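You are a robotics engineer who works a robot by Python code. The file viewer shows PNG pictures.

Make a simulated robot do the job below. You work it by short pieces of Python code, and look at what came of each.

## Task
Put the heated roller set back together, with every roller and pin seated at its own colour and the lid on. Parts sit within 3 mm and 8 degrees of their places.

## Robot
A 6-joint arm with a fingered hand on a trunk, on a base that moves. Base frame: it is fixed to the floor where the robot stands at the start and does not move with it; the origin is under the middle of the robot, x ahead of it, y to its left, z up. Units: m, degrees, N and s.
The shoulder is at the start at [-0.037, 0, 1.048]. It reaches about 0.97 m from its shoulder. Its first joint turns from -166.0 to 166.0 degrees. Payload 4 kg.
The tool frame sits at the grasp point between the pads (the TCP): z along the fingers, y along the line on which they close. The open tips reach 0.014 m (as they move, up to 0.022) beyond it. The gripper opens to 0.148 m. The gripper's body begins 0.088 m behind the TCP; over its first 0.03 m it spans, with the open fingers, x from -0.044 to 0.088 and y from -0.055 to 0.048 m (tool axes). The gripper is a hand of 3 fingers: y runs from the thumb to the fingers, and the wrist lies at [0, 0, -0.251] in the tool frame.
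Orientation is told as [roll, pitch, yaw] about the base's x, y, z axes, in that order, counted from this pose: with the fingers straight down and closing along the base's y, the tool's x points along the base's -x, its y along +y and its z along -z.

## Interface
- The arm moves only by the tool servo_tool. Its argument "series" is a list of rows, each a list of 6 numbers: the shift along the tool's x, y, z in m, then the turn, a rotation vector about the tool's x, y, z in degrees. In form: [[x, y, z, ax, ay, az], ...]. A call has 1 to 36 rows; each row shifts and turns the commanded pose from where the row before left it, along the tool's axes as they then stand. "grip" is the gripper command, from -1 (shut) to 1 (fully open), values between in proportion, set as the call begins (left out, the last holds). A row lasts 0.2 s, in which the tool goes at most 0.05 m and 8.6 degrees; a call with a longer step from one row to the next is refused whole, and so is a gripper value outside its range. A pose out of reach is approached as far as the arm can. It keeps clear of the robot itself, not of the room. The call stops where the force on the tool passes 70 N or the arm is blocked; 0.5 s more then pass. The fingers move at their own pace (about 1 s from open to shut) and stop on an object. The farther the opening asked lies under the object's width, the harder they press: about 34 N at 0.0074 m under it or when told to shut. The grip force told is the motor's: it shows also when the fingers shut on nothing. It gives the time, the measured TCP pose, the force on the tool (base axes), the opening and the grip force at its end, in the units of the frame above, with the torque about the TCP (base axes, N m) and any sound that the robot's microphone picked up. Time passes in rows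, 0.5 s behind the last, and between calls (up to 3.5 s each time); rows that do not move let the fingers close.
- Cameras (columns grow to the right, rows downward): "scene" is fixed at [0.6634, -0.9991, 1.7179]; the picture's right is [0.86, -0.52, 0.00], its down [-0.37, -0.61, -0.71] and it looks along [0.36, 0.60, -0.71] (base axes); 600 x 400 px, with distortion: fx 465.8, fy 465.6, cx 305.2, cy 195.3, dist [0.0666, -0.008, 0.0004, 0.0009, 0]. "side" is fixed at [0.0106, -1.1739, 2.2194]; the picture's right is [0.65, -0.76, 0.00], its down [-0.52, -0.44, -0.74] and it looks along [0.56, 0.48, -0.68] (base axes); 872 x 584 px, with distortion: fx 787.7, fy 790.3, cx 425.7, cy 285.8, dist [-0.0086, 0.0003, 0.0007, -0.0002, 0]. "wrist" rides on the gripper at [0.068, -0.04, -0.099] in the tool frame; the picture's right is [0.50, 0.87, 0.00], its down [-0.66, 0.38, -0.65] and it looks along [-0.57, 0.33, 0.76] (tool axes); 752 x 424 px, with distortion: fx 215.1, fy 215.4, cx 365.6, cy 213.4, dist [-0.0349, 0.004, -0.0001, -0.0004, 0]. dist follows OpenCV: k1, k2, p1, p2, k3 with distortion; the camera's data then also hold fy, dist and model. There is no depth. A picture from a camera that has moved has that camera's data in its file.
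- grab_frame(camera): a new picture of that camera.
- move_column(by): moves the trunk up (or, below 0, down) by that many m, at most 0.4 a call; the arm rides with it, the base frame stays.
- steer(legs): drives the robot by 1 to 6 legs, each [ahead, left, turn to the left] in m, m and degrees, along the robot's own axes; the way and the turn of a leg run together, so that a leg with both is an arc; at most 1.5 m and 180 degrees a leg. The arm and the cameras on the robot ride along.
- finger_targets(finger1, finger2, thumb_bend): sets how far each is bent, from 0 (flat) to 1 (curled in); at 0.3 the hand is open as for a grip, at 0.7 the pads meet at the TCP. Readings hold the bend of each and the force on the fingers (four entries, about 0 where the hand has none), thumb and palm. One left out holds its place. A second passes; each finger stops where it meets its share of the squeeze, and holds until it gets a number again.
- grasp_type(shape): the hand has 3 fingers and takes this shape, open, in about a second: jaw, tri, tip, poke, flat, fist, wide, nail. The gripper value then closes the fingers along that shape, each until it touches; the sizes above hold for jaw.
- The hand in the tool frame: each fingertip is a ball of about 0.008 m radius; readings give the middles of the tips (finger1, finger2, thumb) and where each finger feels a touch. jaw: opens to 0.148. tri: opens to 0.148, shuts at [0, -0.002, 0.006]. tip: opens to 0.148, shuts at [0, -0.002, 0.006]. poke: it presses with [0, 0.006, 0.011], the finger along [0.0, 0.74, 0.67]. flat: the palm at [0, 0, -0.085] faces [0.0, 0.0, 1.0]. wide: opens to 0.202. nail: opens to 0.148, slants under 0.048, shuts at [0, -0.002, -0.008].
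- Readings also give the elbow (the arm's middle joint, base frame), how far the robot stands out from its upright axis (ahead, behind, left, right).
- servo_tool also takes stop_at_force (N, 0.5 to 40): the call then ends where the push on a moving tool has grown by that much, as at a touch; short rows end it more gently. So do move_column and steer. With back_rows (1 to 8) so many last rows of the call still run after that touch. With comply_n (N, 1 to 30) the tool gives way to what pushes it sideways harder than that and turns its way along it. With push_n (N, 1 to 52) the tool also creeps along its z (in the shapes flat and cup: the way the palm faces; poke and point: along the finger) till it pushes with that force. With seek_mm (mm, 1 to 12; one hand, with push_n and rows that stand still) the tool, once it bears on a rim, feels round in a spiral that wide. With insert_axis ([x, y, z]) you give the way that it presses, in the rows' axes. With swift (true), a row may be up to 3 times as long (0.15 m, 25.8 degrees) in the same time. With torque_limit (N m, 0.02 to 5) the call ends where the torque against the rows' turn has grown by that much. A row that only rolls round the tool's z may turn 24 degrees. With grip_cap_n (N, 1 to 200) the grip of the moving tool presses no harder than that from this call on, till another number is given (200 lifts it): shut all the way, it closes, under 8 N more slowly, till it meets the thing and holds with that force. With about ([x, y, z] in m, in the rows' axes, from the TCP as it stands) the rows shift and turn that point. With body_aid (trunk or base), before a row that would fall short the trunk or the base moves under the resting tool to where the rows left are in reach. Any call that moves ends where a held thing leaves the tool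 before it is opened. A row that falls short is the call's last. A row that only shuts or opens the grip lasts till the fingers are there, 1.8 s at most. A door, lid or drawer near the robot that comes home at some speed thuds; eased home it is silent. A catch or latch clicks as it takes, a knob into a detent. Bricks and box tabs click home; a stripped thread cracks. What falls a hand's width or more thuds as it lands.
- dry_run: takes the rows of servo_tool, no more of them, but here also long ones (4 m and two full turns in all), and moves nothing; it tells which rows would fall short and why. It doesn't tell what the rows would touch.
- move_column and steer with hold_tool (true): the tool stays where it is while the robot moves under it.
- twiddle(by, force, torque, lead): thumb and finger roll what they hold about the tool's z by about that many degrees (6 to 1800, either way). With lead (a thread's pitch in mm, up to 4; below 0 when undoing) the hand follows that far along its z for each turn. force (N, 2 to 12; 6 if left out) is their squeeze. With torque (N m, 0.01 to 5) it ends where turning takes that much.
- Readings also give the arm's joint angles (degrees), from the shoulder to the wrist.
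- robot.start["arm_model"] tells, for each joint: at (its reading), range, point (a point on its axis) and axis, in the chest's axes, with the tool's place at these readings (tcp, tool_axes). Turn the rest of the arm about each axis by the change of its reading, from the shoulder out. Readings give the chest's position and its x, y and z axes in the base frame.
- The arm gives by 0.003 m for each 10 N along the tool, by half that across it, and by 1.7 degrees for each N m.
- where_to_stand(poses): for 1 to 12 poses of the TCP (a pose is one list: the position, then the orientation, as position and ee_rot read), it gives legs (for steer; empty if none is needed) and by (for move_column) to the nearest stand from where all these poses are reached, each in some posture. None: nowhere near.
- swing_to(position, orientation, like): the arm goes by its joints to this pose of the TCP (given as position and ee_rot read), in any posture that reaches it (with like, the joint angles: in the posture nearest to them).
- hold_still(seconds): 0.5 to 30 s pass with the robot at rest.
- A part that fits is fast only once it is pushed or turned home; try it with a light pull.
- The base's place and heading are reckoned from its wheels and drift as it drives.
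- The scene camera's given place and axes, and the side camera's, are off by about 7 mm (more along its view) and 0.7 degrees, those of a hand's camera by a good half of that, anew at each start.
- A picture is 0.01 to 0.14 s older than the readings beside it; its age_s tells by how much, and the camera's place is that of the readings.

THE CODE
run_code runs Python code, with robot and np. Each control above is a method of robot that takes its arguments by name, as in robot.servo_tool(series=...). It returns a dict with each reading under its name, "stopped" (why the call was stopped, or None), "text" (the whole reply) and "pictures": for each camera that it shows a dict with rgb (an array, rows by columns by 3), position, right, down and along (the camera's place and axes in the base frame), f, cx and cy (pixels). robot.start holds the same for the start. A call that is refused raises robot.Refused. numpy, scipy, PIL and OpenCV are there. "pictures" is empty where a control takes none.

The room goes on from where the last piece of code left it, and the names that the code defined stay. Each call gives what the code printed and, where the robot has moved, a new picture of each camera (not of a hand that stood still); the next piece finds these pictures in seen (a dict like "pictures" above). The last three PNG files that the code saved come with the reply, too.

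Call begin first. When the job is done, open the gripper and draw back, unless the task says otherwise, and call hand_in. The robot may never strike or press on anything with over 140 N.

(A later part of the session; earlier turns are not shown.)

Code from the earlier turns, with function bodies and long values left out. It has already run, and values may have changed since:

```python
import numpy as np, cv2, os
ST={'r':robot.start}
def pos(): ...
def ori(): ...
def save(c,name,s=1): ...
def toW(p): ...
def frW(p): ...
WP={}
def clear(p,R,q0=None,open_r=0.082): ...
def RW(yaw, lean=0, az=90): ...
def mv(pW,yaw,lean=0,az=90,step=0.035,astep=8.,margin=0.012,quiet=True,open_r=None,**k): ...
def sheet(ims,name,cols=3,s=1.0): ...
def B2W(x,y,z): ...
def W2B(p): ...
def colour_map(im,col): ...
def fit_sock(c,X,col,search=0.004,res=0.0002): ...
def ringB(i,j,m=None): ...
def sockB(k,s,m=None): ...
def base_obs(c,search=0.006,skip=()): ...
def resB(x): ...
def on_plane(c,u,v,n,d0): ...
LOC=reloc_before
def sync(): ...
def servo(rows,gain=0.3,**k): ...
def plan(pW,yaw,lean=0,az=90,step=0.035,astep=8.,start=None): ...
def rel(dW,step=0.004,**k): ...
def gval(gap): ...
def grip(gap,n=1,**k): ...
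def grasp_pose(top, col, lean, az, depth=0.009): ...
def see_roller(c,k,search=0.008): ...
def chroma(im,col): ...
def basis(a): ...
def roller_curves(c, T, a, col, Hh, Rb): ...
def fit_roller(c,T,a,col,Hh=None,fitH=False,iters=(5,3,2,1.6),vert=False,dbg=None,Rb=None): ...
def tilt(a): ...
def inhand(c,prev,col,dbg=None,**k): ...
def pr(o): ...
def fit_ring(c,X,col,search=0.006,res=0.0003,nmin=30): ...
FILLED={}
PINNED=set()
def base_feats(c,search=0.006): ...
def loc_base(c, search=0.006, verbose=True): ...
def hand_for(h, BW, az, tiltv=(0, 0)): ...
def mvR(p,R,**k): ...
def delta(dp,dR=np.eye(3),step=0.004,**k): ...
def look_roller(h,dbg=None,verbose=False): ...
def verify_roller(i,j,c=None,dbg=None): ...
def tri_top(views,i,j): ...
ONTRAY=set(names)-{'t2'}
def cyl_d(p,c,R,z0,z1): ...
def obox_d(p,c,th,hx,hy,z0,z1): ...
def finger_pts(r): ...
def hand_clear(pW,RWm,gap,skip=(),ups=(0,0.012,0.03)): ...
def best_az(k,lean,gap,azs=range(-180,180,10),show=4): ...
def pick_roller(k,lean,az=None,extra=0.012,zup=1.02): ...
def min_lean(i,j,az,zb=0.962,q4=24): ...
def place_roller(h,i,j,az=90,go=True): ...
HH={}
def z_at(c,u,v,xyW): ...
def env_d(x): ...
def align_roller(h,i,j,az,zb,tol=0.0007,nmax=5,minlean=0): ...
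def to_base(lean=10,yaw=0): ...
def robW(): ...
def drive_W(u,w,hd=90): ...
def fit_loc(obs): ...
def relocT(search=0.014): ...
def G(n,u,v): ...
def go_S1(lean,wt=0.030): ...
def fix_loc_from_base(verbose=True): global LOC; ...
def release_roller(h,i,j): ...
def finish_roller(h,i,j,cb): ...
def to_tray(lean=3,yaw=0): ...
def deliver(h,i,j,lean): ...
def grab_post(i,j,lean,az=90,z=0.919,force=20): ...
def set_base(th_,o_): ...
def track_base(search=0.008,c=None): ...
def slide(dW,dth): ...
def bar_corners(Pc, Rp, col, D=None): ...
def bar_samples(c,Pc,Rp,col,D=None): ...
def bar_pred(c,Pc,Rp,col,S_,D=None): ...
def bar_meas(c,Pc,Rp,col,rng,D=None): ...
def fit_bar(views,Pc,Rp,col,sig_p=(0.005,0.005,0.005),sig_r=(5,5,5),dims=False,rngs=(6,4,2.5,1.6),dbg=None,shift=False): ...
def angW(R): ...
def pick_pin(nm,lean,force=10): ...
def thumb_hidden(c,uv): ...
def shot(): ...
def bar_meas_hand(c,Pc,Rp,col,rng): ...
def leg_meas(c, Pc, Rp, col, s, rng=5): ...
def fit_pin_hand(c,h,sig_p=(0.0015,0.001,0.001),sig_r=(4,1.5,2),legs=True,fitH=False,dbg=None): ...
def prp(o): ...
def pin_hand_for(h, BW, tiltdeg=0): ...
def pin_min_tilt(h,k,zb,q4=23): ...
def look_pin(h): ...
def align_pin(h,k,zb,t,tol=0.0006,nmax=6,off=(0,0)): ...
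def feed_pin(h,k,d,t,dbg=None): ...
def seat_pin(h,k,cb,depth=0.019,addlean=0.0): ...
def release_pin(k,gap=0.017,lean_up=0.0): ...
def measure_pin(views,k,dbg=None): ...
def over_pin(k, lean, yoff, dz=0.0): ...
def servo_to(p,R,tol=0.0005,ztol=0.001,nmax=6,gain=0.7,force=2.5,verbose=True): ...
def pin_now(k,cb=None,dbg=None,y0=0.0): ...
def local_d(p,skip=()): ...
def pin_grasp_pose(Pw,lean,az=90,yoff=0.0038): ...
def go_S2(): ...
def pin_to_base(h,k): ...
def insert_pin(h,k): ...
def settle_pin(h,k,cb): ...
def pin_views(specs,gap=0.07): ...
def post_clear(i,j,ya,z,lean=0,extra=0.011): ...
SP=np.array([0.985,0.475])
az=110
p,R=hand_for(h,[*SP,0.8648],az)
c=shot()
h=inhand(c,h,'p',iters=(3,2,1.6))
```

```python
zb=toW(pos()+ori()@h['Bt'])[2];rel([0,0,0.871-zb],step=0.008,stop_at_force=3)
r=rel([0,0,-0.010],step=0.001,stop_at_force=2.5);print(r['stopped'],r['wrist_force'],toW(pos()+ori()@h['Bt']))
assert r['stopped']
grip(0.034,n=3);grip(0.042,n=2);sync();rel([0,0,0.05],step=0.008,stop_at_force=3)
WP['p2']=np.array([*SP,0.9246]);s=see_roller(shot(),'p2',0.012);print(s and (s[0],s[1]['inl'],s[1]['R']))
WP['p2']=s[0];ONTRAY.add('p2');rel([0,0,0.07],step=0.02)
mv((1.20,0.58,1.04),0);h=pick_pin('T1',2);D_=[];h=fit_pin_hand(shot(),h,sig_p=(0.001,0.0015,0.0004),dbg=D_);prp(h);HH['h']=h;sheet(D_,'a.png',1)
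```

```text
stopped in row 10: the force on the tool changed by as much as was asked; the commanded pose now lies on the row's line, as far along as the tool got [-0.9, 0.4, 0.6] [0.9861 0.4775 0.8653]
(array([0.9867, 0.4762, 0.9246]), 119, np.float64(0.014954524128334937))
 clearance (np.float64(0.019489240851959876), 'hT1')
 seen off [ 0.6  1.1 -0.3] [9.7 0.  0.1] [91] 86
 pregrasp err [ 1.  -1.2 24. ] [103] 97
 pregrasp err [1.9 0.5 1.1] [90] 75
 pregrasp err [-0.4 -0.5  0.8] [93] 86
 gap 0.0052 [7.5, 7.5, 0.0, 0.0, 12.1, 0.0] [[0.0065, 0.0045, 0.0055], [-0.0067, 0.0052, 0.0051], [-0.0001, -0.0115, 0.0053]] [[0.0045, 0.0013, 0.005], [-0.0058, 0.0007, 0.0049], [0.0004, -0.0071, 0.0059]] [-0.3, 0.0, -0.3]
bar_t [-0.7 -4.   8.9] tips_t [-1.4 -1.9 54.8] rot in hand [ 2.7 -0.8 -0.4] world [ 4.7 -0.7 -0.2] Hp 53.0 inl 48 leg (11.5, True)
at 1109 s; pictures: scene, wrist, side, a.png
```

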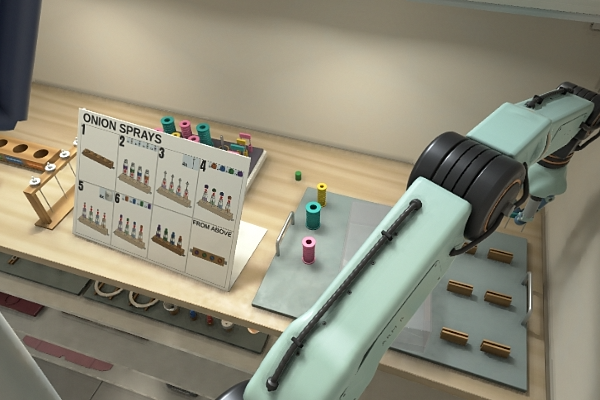

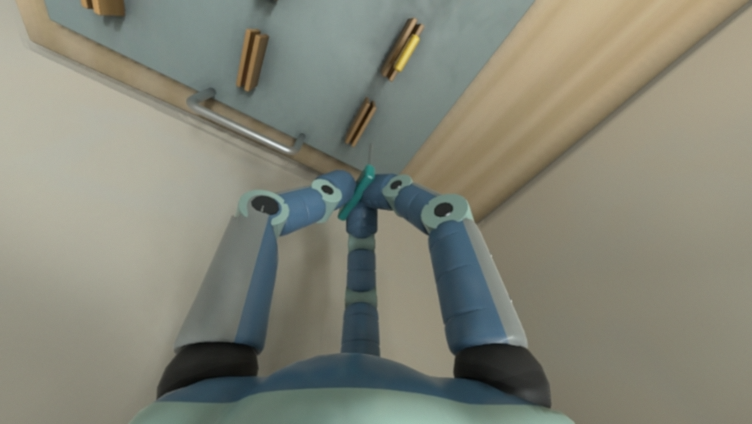

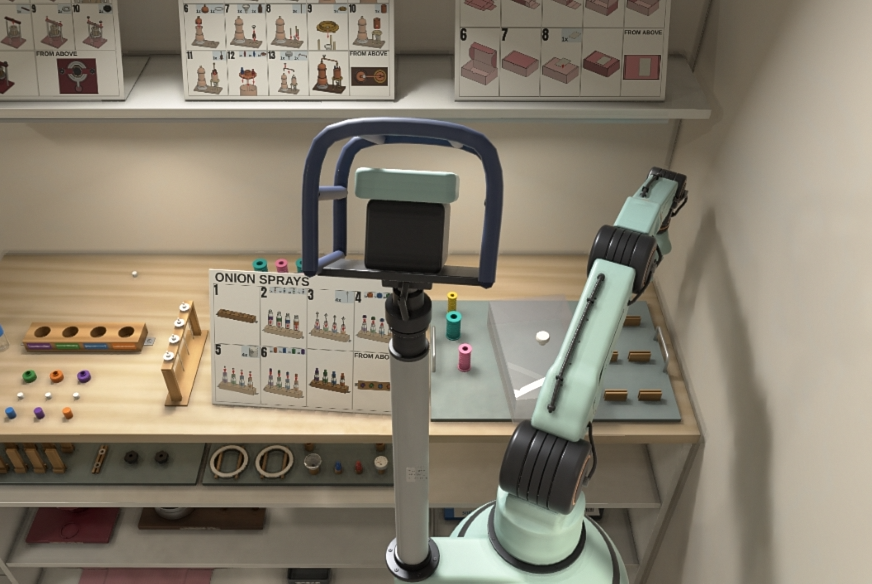

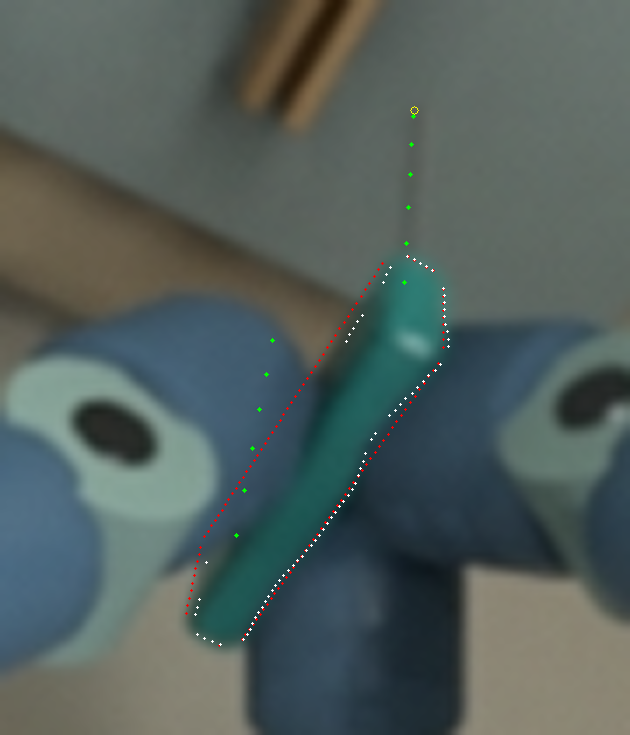

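```python
def pin_to_base(h,k):
    go_S1(0,wt=0.028);mv((1.05,0.57,1.02),0,0,90);mv((0.96,0.66,1.02),0,0,90);mv((0.80,0.665,1.02),0,0,90)
    c=shot();D_=[];h=fit_pin_hand(c,h,sig_p=(0.001,0.001,0.0004));prp(h);h=fit_pin_hand(c,h,sig_p=(0.001,0.001,0.0004),dbg=D_);prp(h);HH['h']=h;HH['D']=D_
    if not(h['leg'] and h['leg']['tip'] is not None): sheet(D_,'a.png',1);raise RuntimeError('leg not seen')
    mv((0.68,0.68,1.02),0,0,90);fix_loc_from_base();return h
h=pin_to_base(h,1);sheet(HH['D'],'a.png',1)
```

```text
drove to [ 0.7191  0.0088 89.5677] None 
reloc ['p2', 't1', 'y1'] res px 0.43 robot [0.7154 0.0096] 89.59
 drove to [ 0.7136  0.0283 89.5891] None 
bar_t [-0.9 -3.6  8.8] tips_t [-1.1 -0.7 54.7] rot in hand [ 3.6 -0.3 -0.1] world [ 3.6 -0.3 -0.3] Hp 53.0 inl 35 leg (83.2, True)
bar_t [-1.  -3.6  8.8] tips_t [-1.1 -0.7 54.7] rot in hand [ 3.6 -0.2 -0. ] world [ 3.6 -0.2 -0.3] Hp 53.0 inl 36 leg (83.2, True)
 base fit 8 / 10 med px 0.13 shift mm [-2.3 -0.3 -0.2] rot [ 0.01 -0.02  0.42]
 robot [ 0.7162  0.0283 90.0072]
at 1126 s; pictures: scene, wrist, side, a.png
```

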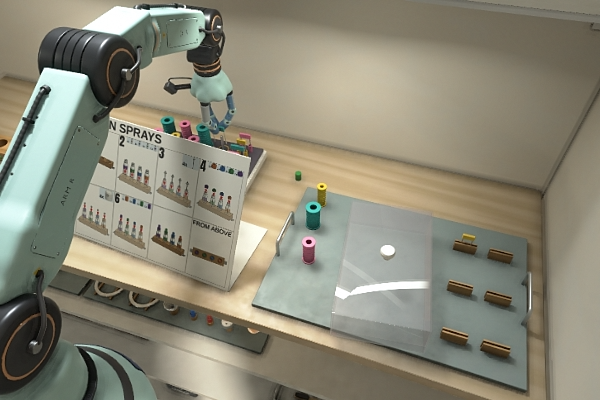

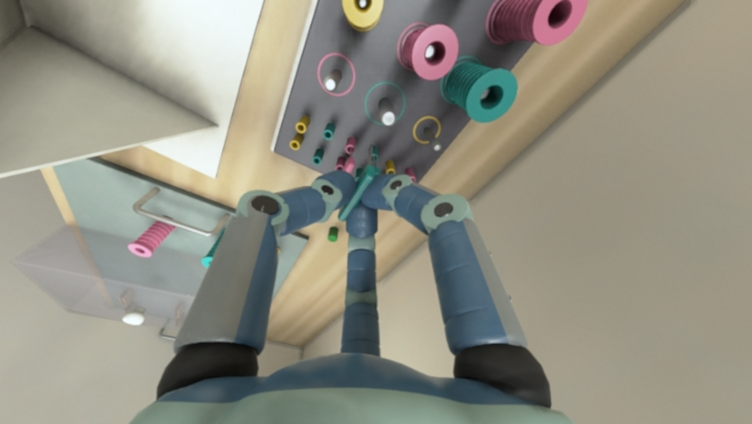

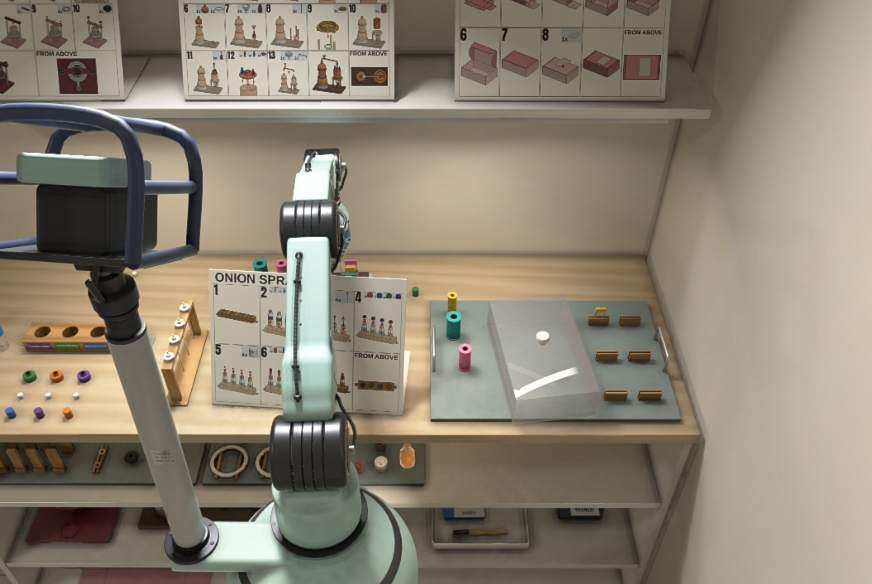

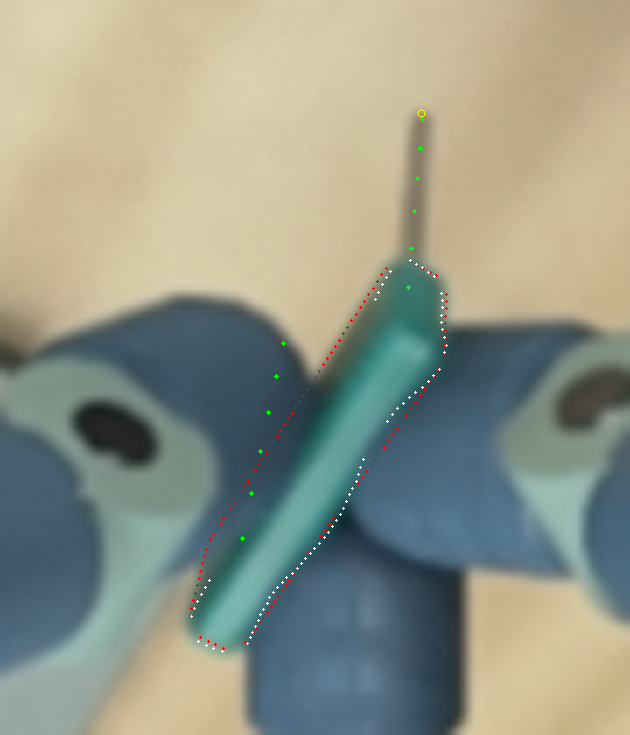

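```python
HH['D']=[];cb_=insert_pin(h,1)
```

```text
tilt needed 0.0 0.0
  it0 err [-1.8 -1.3  9.6] ang 0.2 nf 7 q4 64.3
  it1 err [0.9 0.2 0.6] ang 0.2 nf 7 q4 64.2
  it2 err [ 0.8  0.2 -0.7] ang 0.2 nf 7 q4 64.2
  it3 err [-0.1  0.   0.4] ang 0.2 nf 7 q4 64.3
 fed None [ 0.3 -0.1 -1. ] tips (rigid) [ 0.  -0.1 -3. ] bar [-0.  -0.1 43.2]
bar_t [-0.8 -3.5  8.5] tips_t [-2.5  2.9 54.1] rot in hand [ 7.9 -2.1  0.4] world [ 4.5 -1.7  2.3] Hp 53.0 inl 42 leg None
 fed None [-0.2 -0.2  0.6] tips (rigid) [-0.9  0.2 -9.4] bar [-1.   0.2 37.1]
bar_t [-0.7 -3.6  8.4] tips_t [-2.2  1.9 54. ] rot in hand [ 6.9 -1.9  0.1] world [ 3.4 -1.5  1.9] Hp 53.0 inl 44 leg None
at 1134 s; pictures: scene, wrist, side, a.png
```

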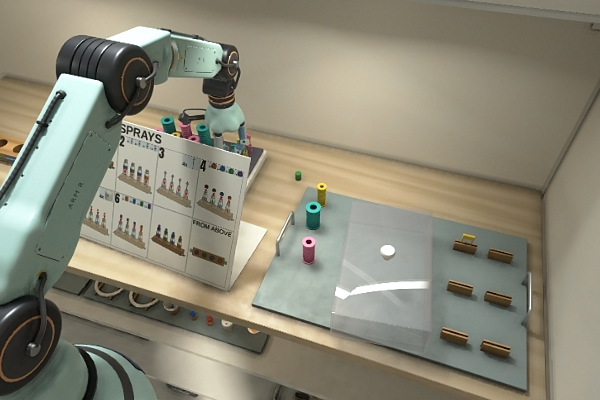

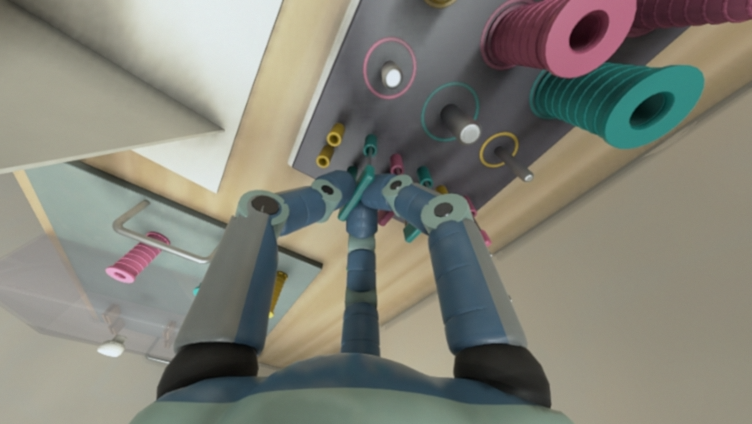

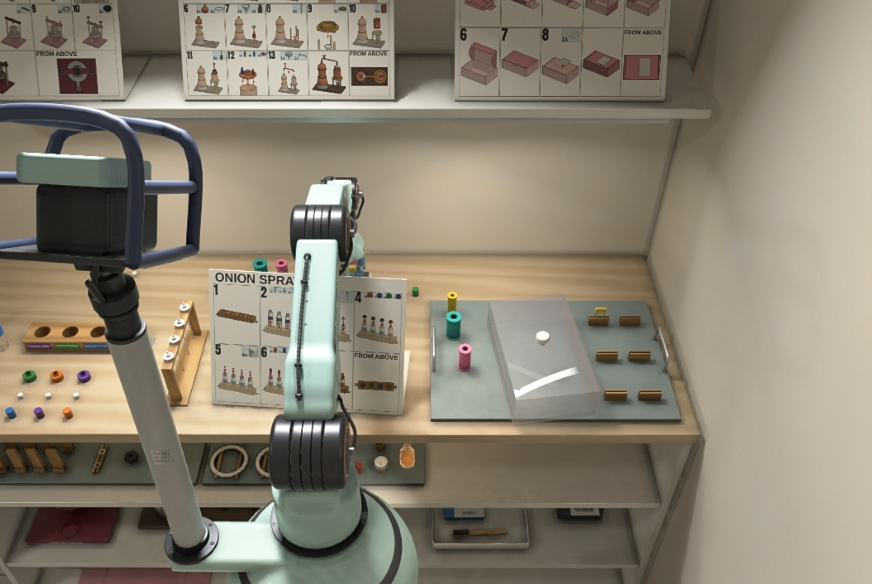

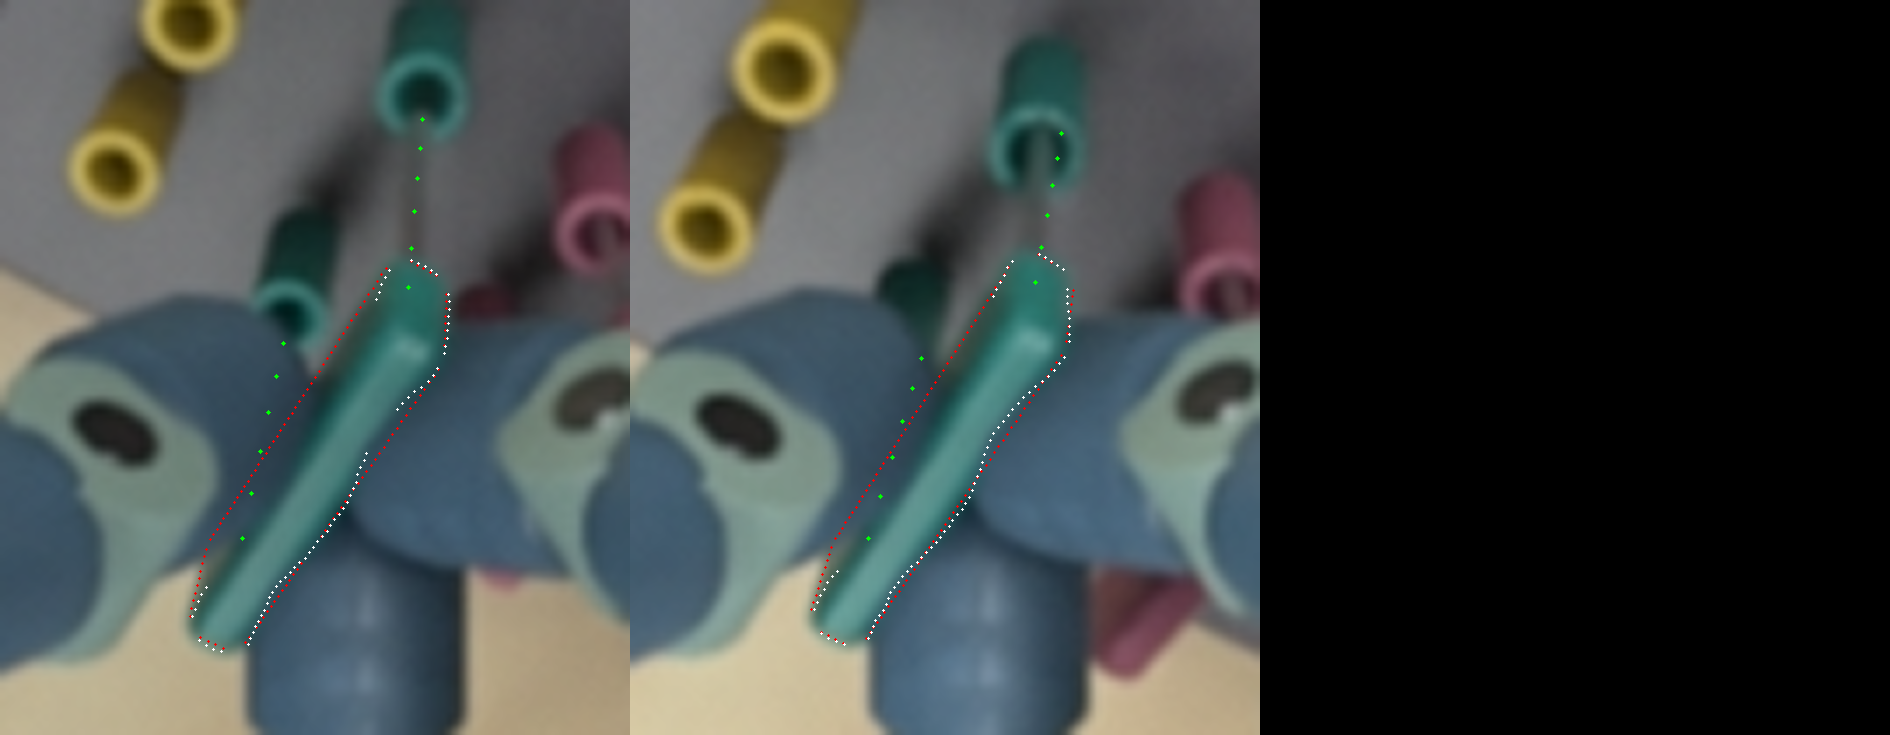

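```python
settle_pin(h,1,cb_)
```

```text
bar [ 0.9  1.3 52.7] None
 bar [ 0.5  1.7 46.7] None [-0.3, 0.2, 2.3]
  pin 1 bar at [-0.3  2.1 48.8] inl 73
  pin 1 bar at [-0.2  2.1 48.8] inl 66
  pin 1 bar at [-0.2  1.9 48.8] inl 69
at 1144 s; pictures: scene, wrist, side, p.png
```

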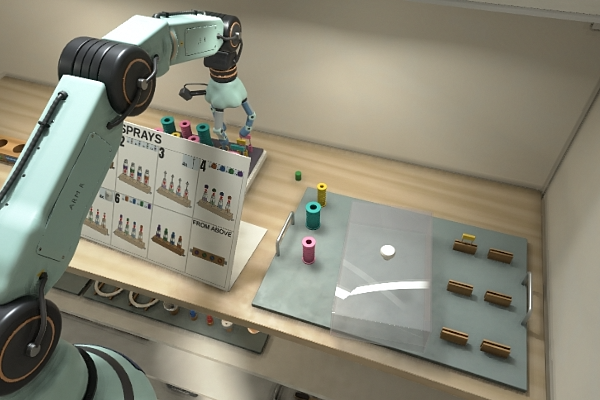

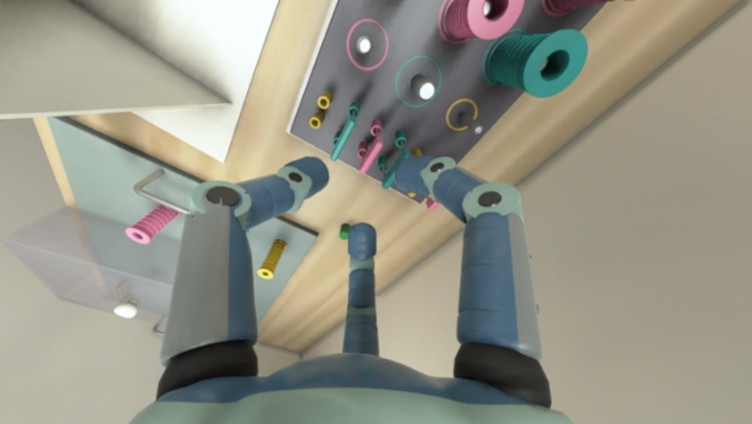

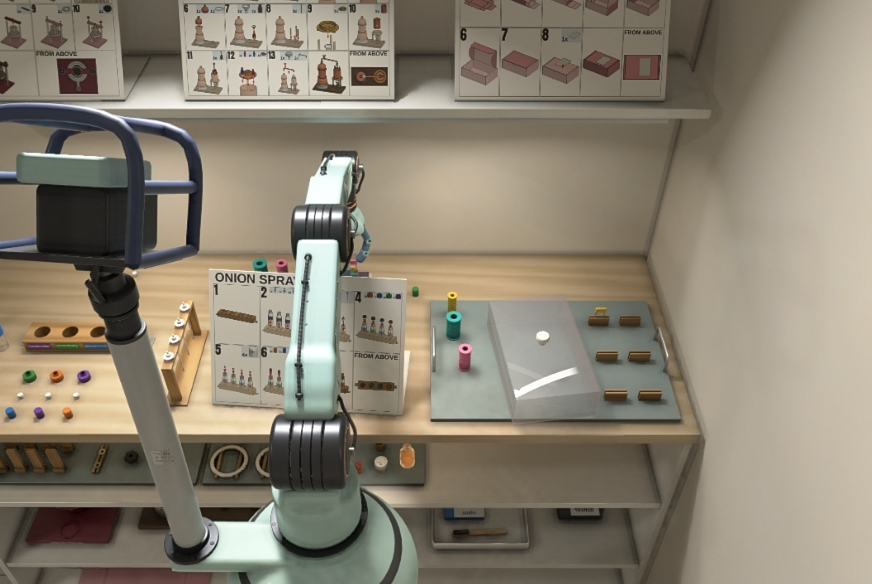

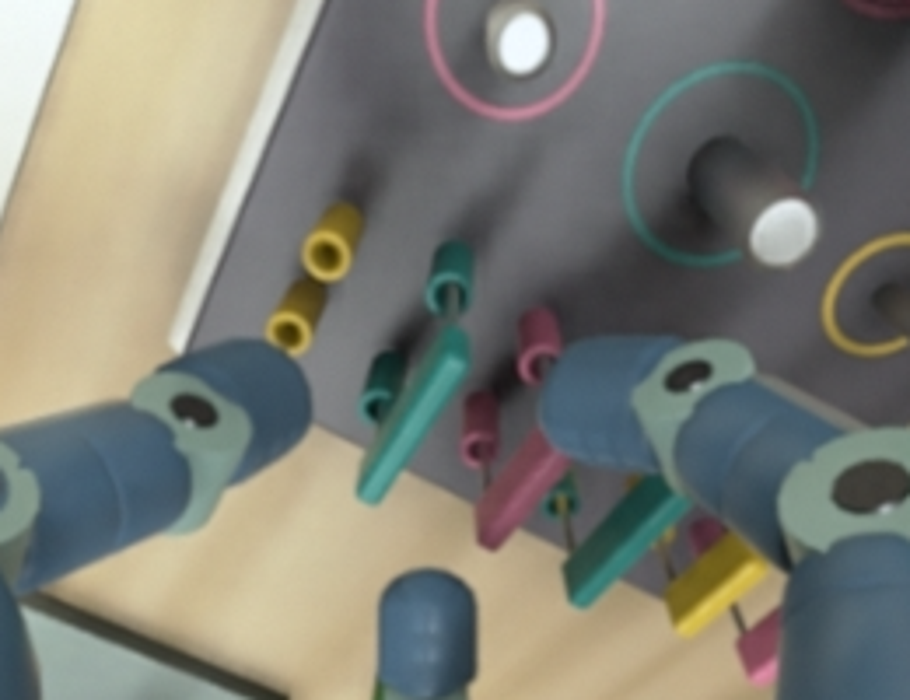

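```python
for z in(0.942,0.98,1.02):
    for ln in (0,-3):
        print(z,ln,clear(frW(B2W(0.222,-0.008,z)),RW(2,ln,90),np.array(ST['r']['joint angles'],float),0.02)[0],B2W(0.222,-0.008,z))
```

```text
0.942 0 (0.02, 'finger', 'sign') [0.7142 0.6291 0.942 ]
0.942 -3 (0.022, 'finger', 'sign') [0.7142 0.6291 0.942 ]
0.98 0 (0.025, 'finger', 'sign') [0.7142 0.6291 0.98  ]
0.98 -3 (0.028, 'finger', 'sign') [0.7142 0.6291 0.98  ]
1.02 0 (0.043, 'cam', 'sign') [0.7142 0.6291 1.02  ]
1.02 -3 (0.049, 'cam', 'sign') [0.7142 0.6291 1.02  ]
at 1144 s; pictures: none, as the robot has not moved
```

```python
to_tray();go_S2();h=pick_pin('Y1',1);D_=[];h=fit_pin_hand(shot(),h,sig_p=(0.001,0.0015,0.0004),dbg=D_);prp(h);HH['h']=h
h=pin_to_base(h,0);sheet(D_+HH['D'],'a.png',2)
```

```text
drive: None [ 1.9434 -4.8499  1.15  ]
 drove to [ 1.1009 -0.0046 89.2072] None 
reloc ['p2', 't1'] res px 0.17 robot [ 1.1011 -0.0049] 89.07
 clearance (np.float64(0.019284410142856624), 'hY1')
 seen off [ 0.9  0.  -0.3] [ 7.5 -0.   0.6] [63] 53
 pregrasp err [-0.6 -0.9 26.1] [53] 50
 pregrasp err [ 0.2  1.4 -1.9] [55] 51
 pregrasp err [-0.7  0.1  0.9] [54] 50
 gap 0.0061 [7.1, 8.0, 0.1, 0.1, 11.2, 0.1] [[0.0064, 0.0047, 0.0046], [-0.0055, 0.0054, 0.0042], [-0.0005, -0.0126, 0.0065]] [[0.0053, 0.0009, 0.0043], [-0.005, 0.0007, 0.0044], [0.0001, -0.0067, 0.0068]] [-0.6, 0.2, 0.3]
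bar_t [-1.3 -4.6  9. ] tips_t [-2.9 -1.3 54.9] rot in hand [ 4.  -2.1  2.3] world [ 5.  -2.2  2.5] Hp 53.0 inl 22 leg (16.5, True)
 drove to [ 0.7121  0.0046 90.0733] None 
reloc ['p2', 't1', 'y1'] res px 0.22 robot [0.7068 0.0056] 90.31
 drove to [ 0.7049  0.0267 90.306 ] None 
bar_t [-1.7 -3.   8.7] tips_t [-1.6 -0.3 54.6] rot in hand [3.4 0.1 0. ] world [3.2 0.1 0.1] Hp 53.0 inl 21 leg (77.8, True)
bar_t [-1.8 -3.   8.7] tips_t [-1.5 -0.4 54.6] rot in hand [ 3.2  0.3 -0.3] world [ 3.1  0.3 -0.3] Hp 53.0 inl 22 leg (78.1, True)
 base fit 7 / 8 med px 0.15 shift mm [-1.1 -1.5 -0.4] rot [ 0.02 -0.03  0.46]
 robot [ 0.709   0.0256 90.7683]
at 1191 s; pictures: scene, wrist, side, a.png
```

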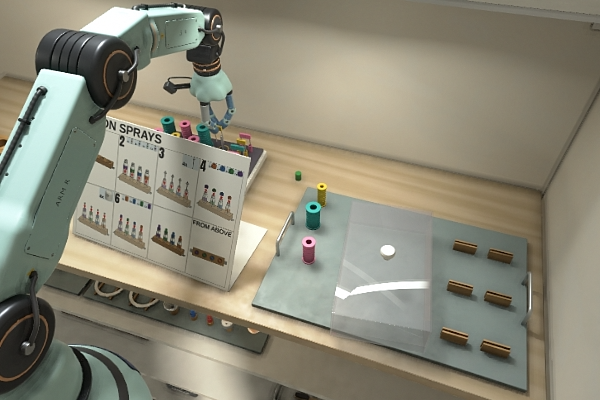

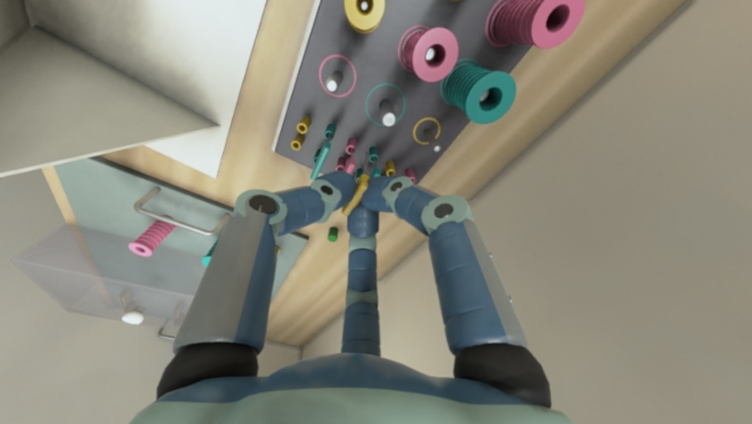

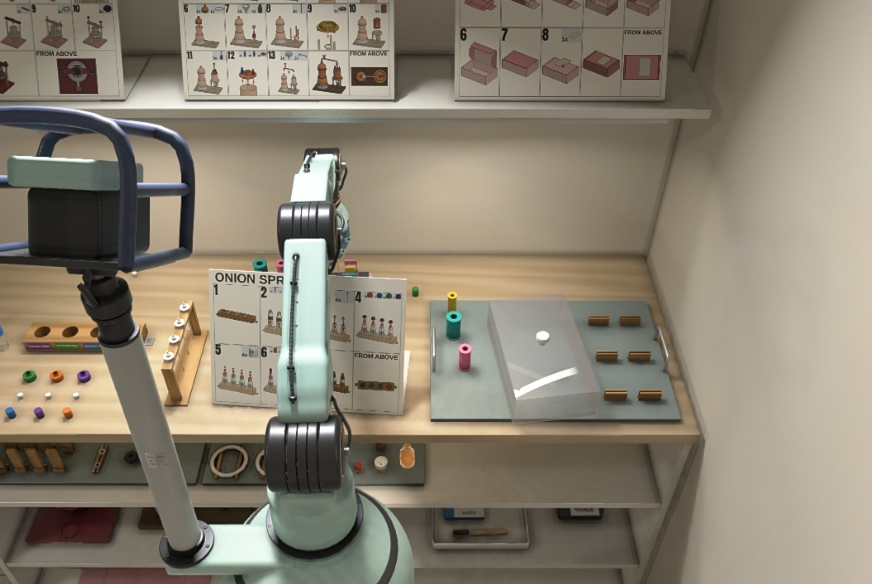

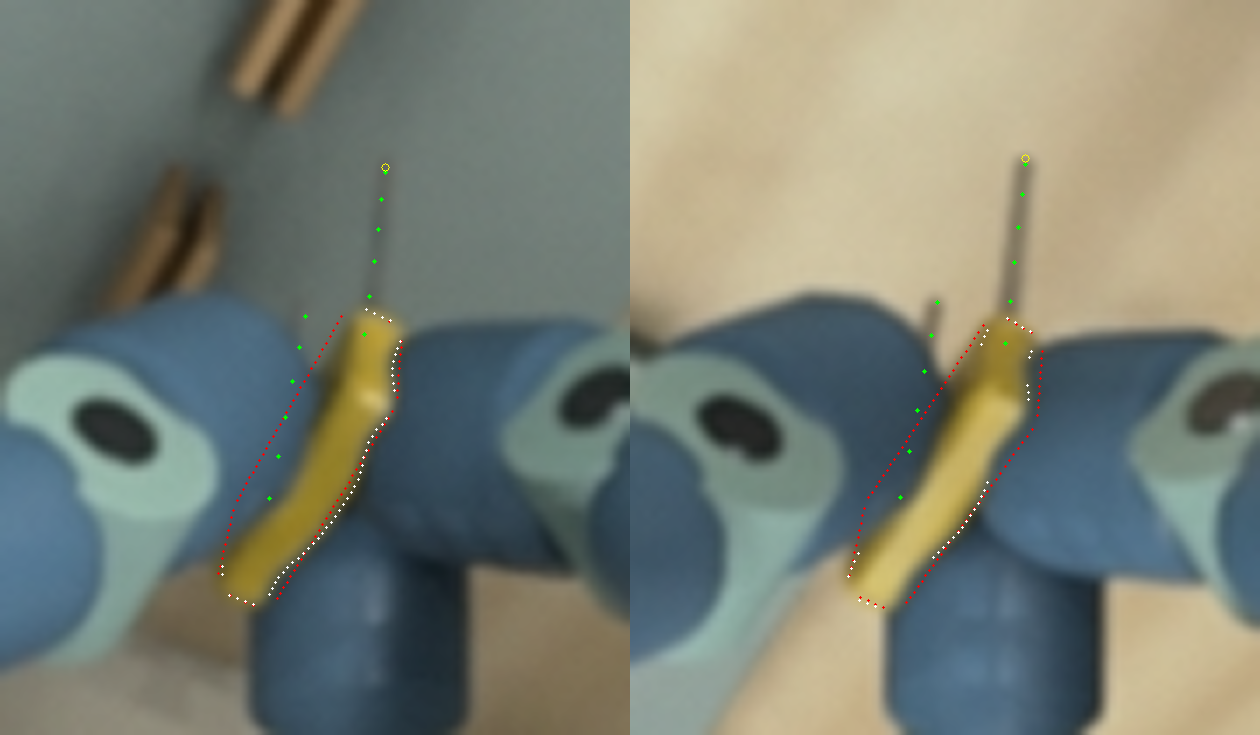

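```python
HH['D']=[];cb_=insert_pin(h,0)
```

```text
tilt needed 0.0 0.0
  it0 err [-0.6  1.6 11.3] ang 0.5 nf 5 q4 71.5
  it1 err [ 0.8 -1.3  0.1] ang 0.6 nf 5 q4 72.7
  it2 err [-0.3  0.9 -0.1] ang 0.6 nf 5 q4 72.1
  it3 err [ 0.7  0.2 -0.1] ang 0.6 nf 5 q4 72.3
  it4 err [ 0.5  0.3 -0.2] ang 0.6 nf 5 q4 72.3
 fed None [0.6 0.4 0. ] tips (rigid) [-0.2  0.3 -3.6] bar [-0.1 -0.2 43.1]
bar_t [-1.6 -3.6  8.1] tips_t [-0.5 -4.  54. ] rot in hand [-0.5  1.4  1.6] world [-3.9  1.3  4.3] Hp 53.0 inl 27 leg None
 fed None [ 0.6 -0.4  0.1] tips (rigid) [-0.9  0.1 -8.1] bar [-0.8 -0.3 38.4]
bar_t [-1.7 -3.5  8.2] tips_t [-0.7 -3.5 54.2] rot in hand [0.  1.2 1.6] world [-3.4  1.2  4.3] Hp 53.0 inl 28 leg None
at 1200 s; pictures: scene, wrist, side, a.png
```

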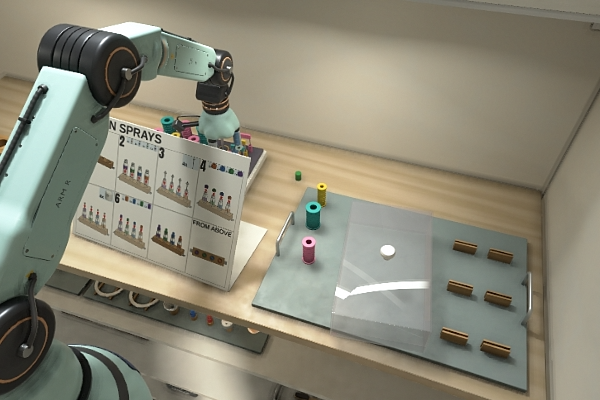

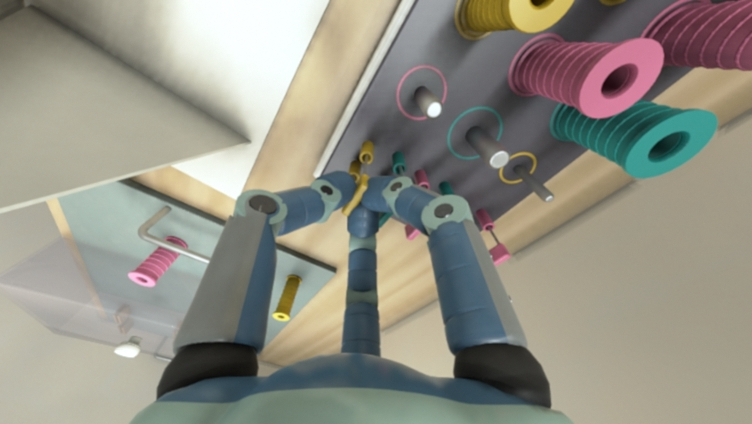

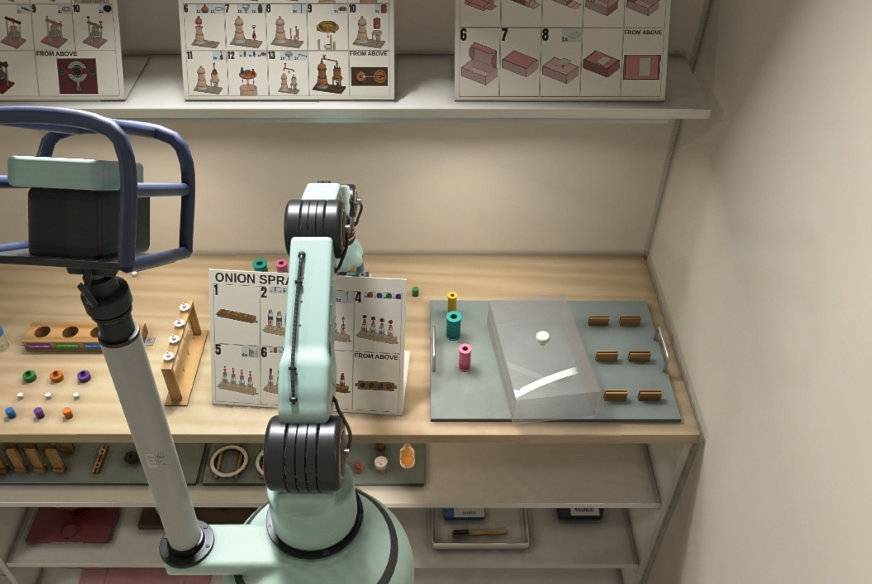

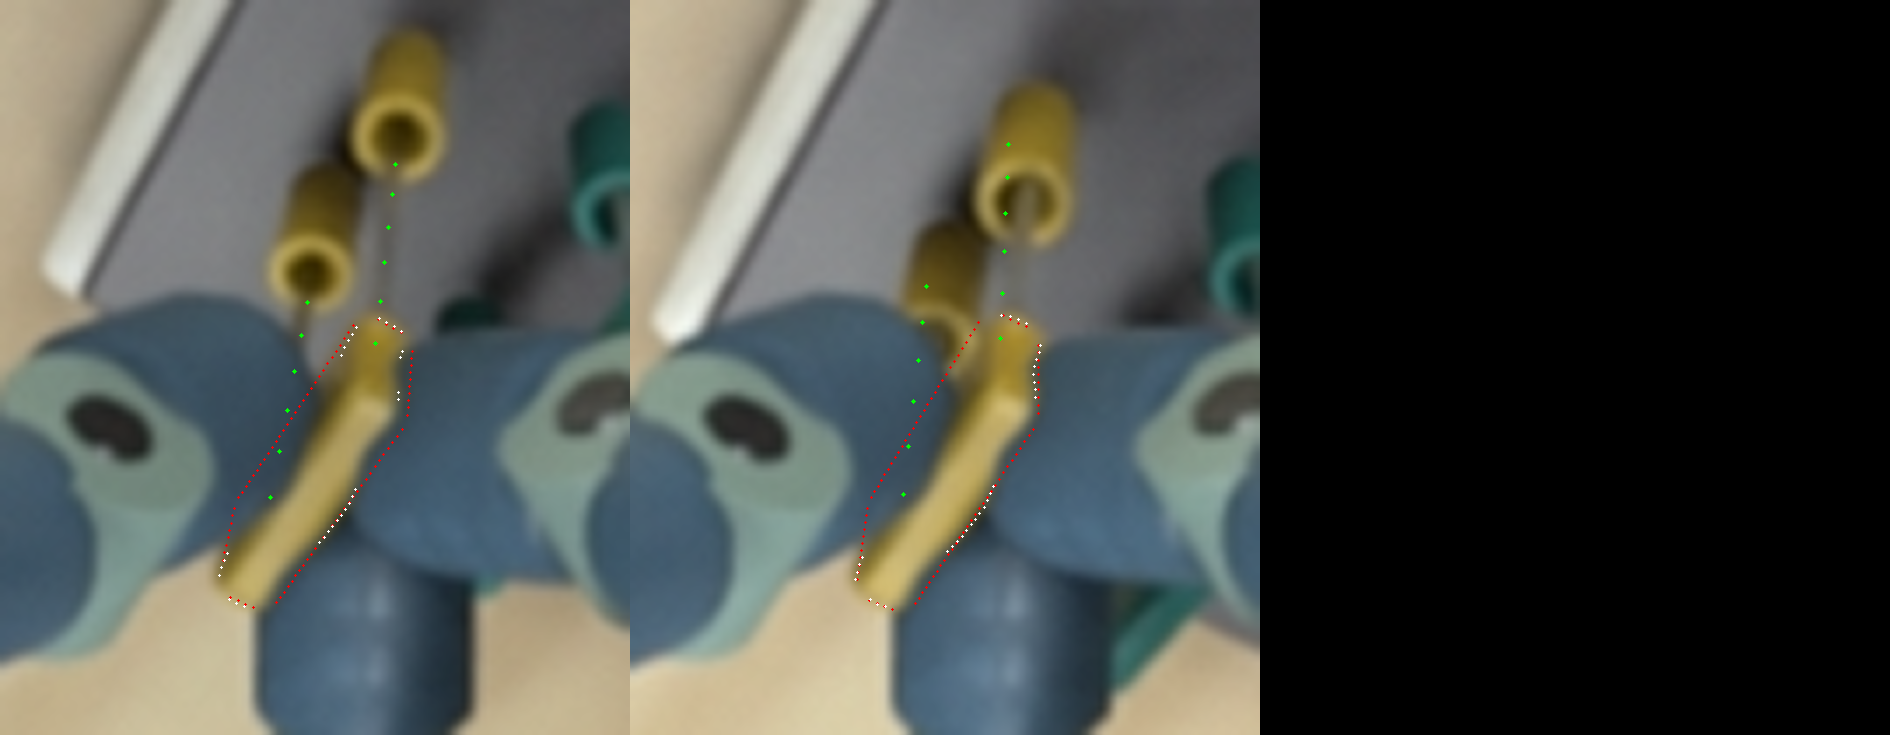

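```python
try: settle_pin(h,0,cb_)
except RuntimeError as e: print('ERR',e,toW(pos()),PINNED)
```

```text
bar [ 0.2  1.2 50.8] None
ERR base fit poor [0.7128 0.6291 0.9419] {1, 2, 3, 4, 5}
at 1203 s; pictures: scene, wrist, side
```

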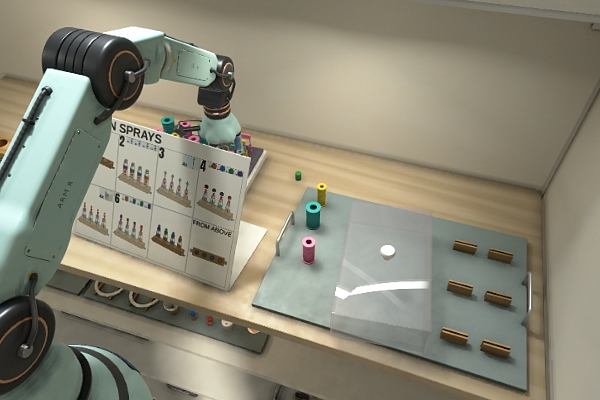

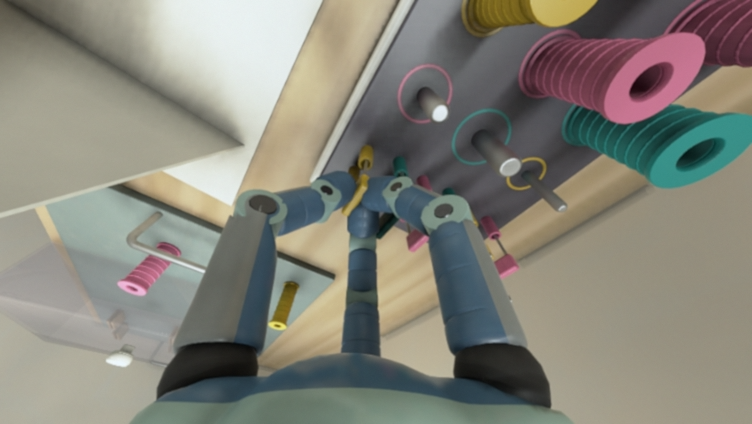

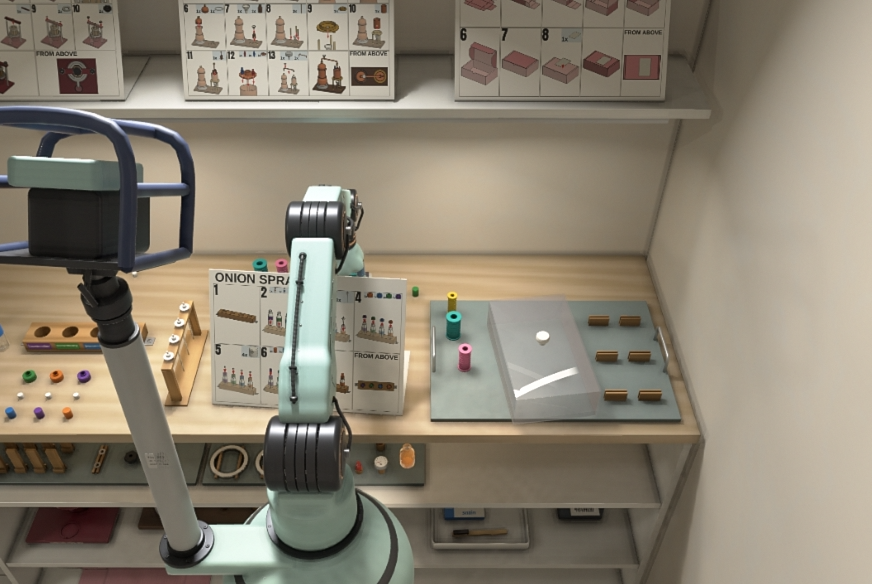

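```python
print(robot.hold_still(seconds=0.5)['wrist_force'])
grip(0.0135,n=4);grip(0.019,n=4);sync();r=rel([0,0,0.02],step=0.004,stop_at_force=3);print(r['stopped']);PINNED.add(0);grip(0.045)
rel([0,0.03,0.045],step=0.012);c2=shot();save(c2['rgb'][40:260,240:500],'p.png',3.5)
cb=loc_base(c2); print(cb['feats']); print(FILLED)
```

```text
[0.1, 0.3, 2.2]
None
 base fit 3 / 5 med px 0.11 shift mm [-0.4  0.2  0.2] rot [ 0.04 -0.01 -0.05]
[(('r', 3, 0), 0.06), (('r', 3, 1), 0.05), (('r', 3, 2), 0.11), (('top', 2, 2), 1.08), (('top', 2, 1), 1.73)]
{(0, 2): array([0.489 , 0.736 , 0.9483]), (0, 1): array([0.4907, 0.6833, 0.9483]), (0, 0): array([0.4921, 0.6303, 0.9483]), (1, 2): array([0.5421, 0.7378, 0.9483]), (1, 1): array([0.5431, 0.6848, 0.9483]), (1, 0): array([0.5449, 0.6318, 0.9483]), (2, 2): array([0.5951, 0.7394, 0.9483]), (2, 1): array([0.5968, 0.686 , 0.9483]), (2, 0): array([0.5983, 0.6334, 0.9483])}
at 1210 s; pictures: scene, wrist, side, p.png
```

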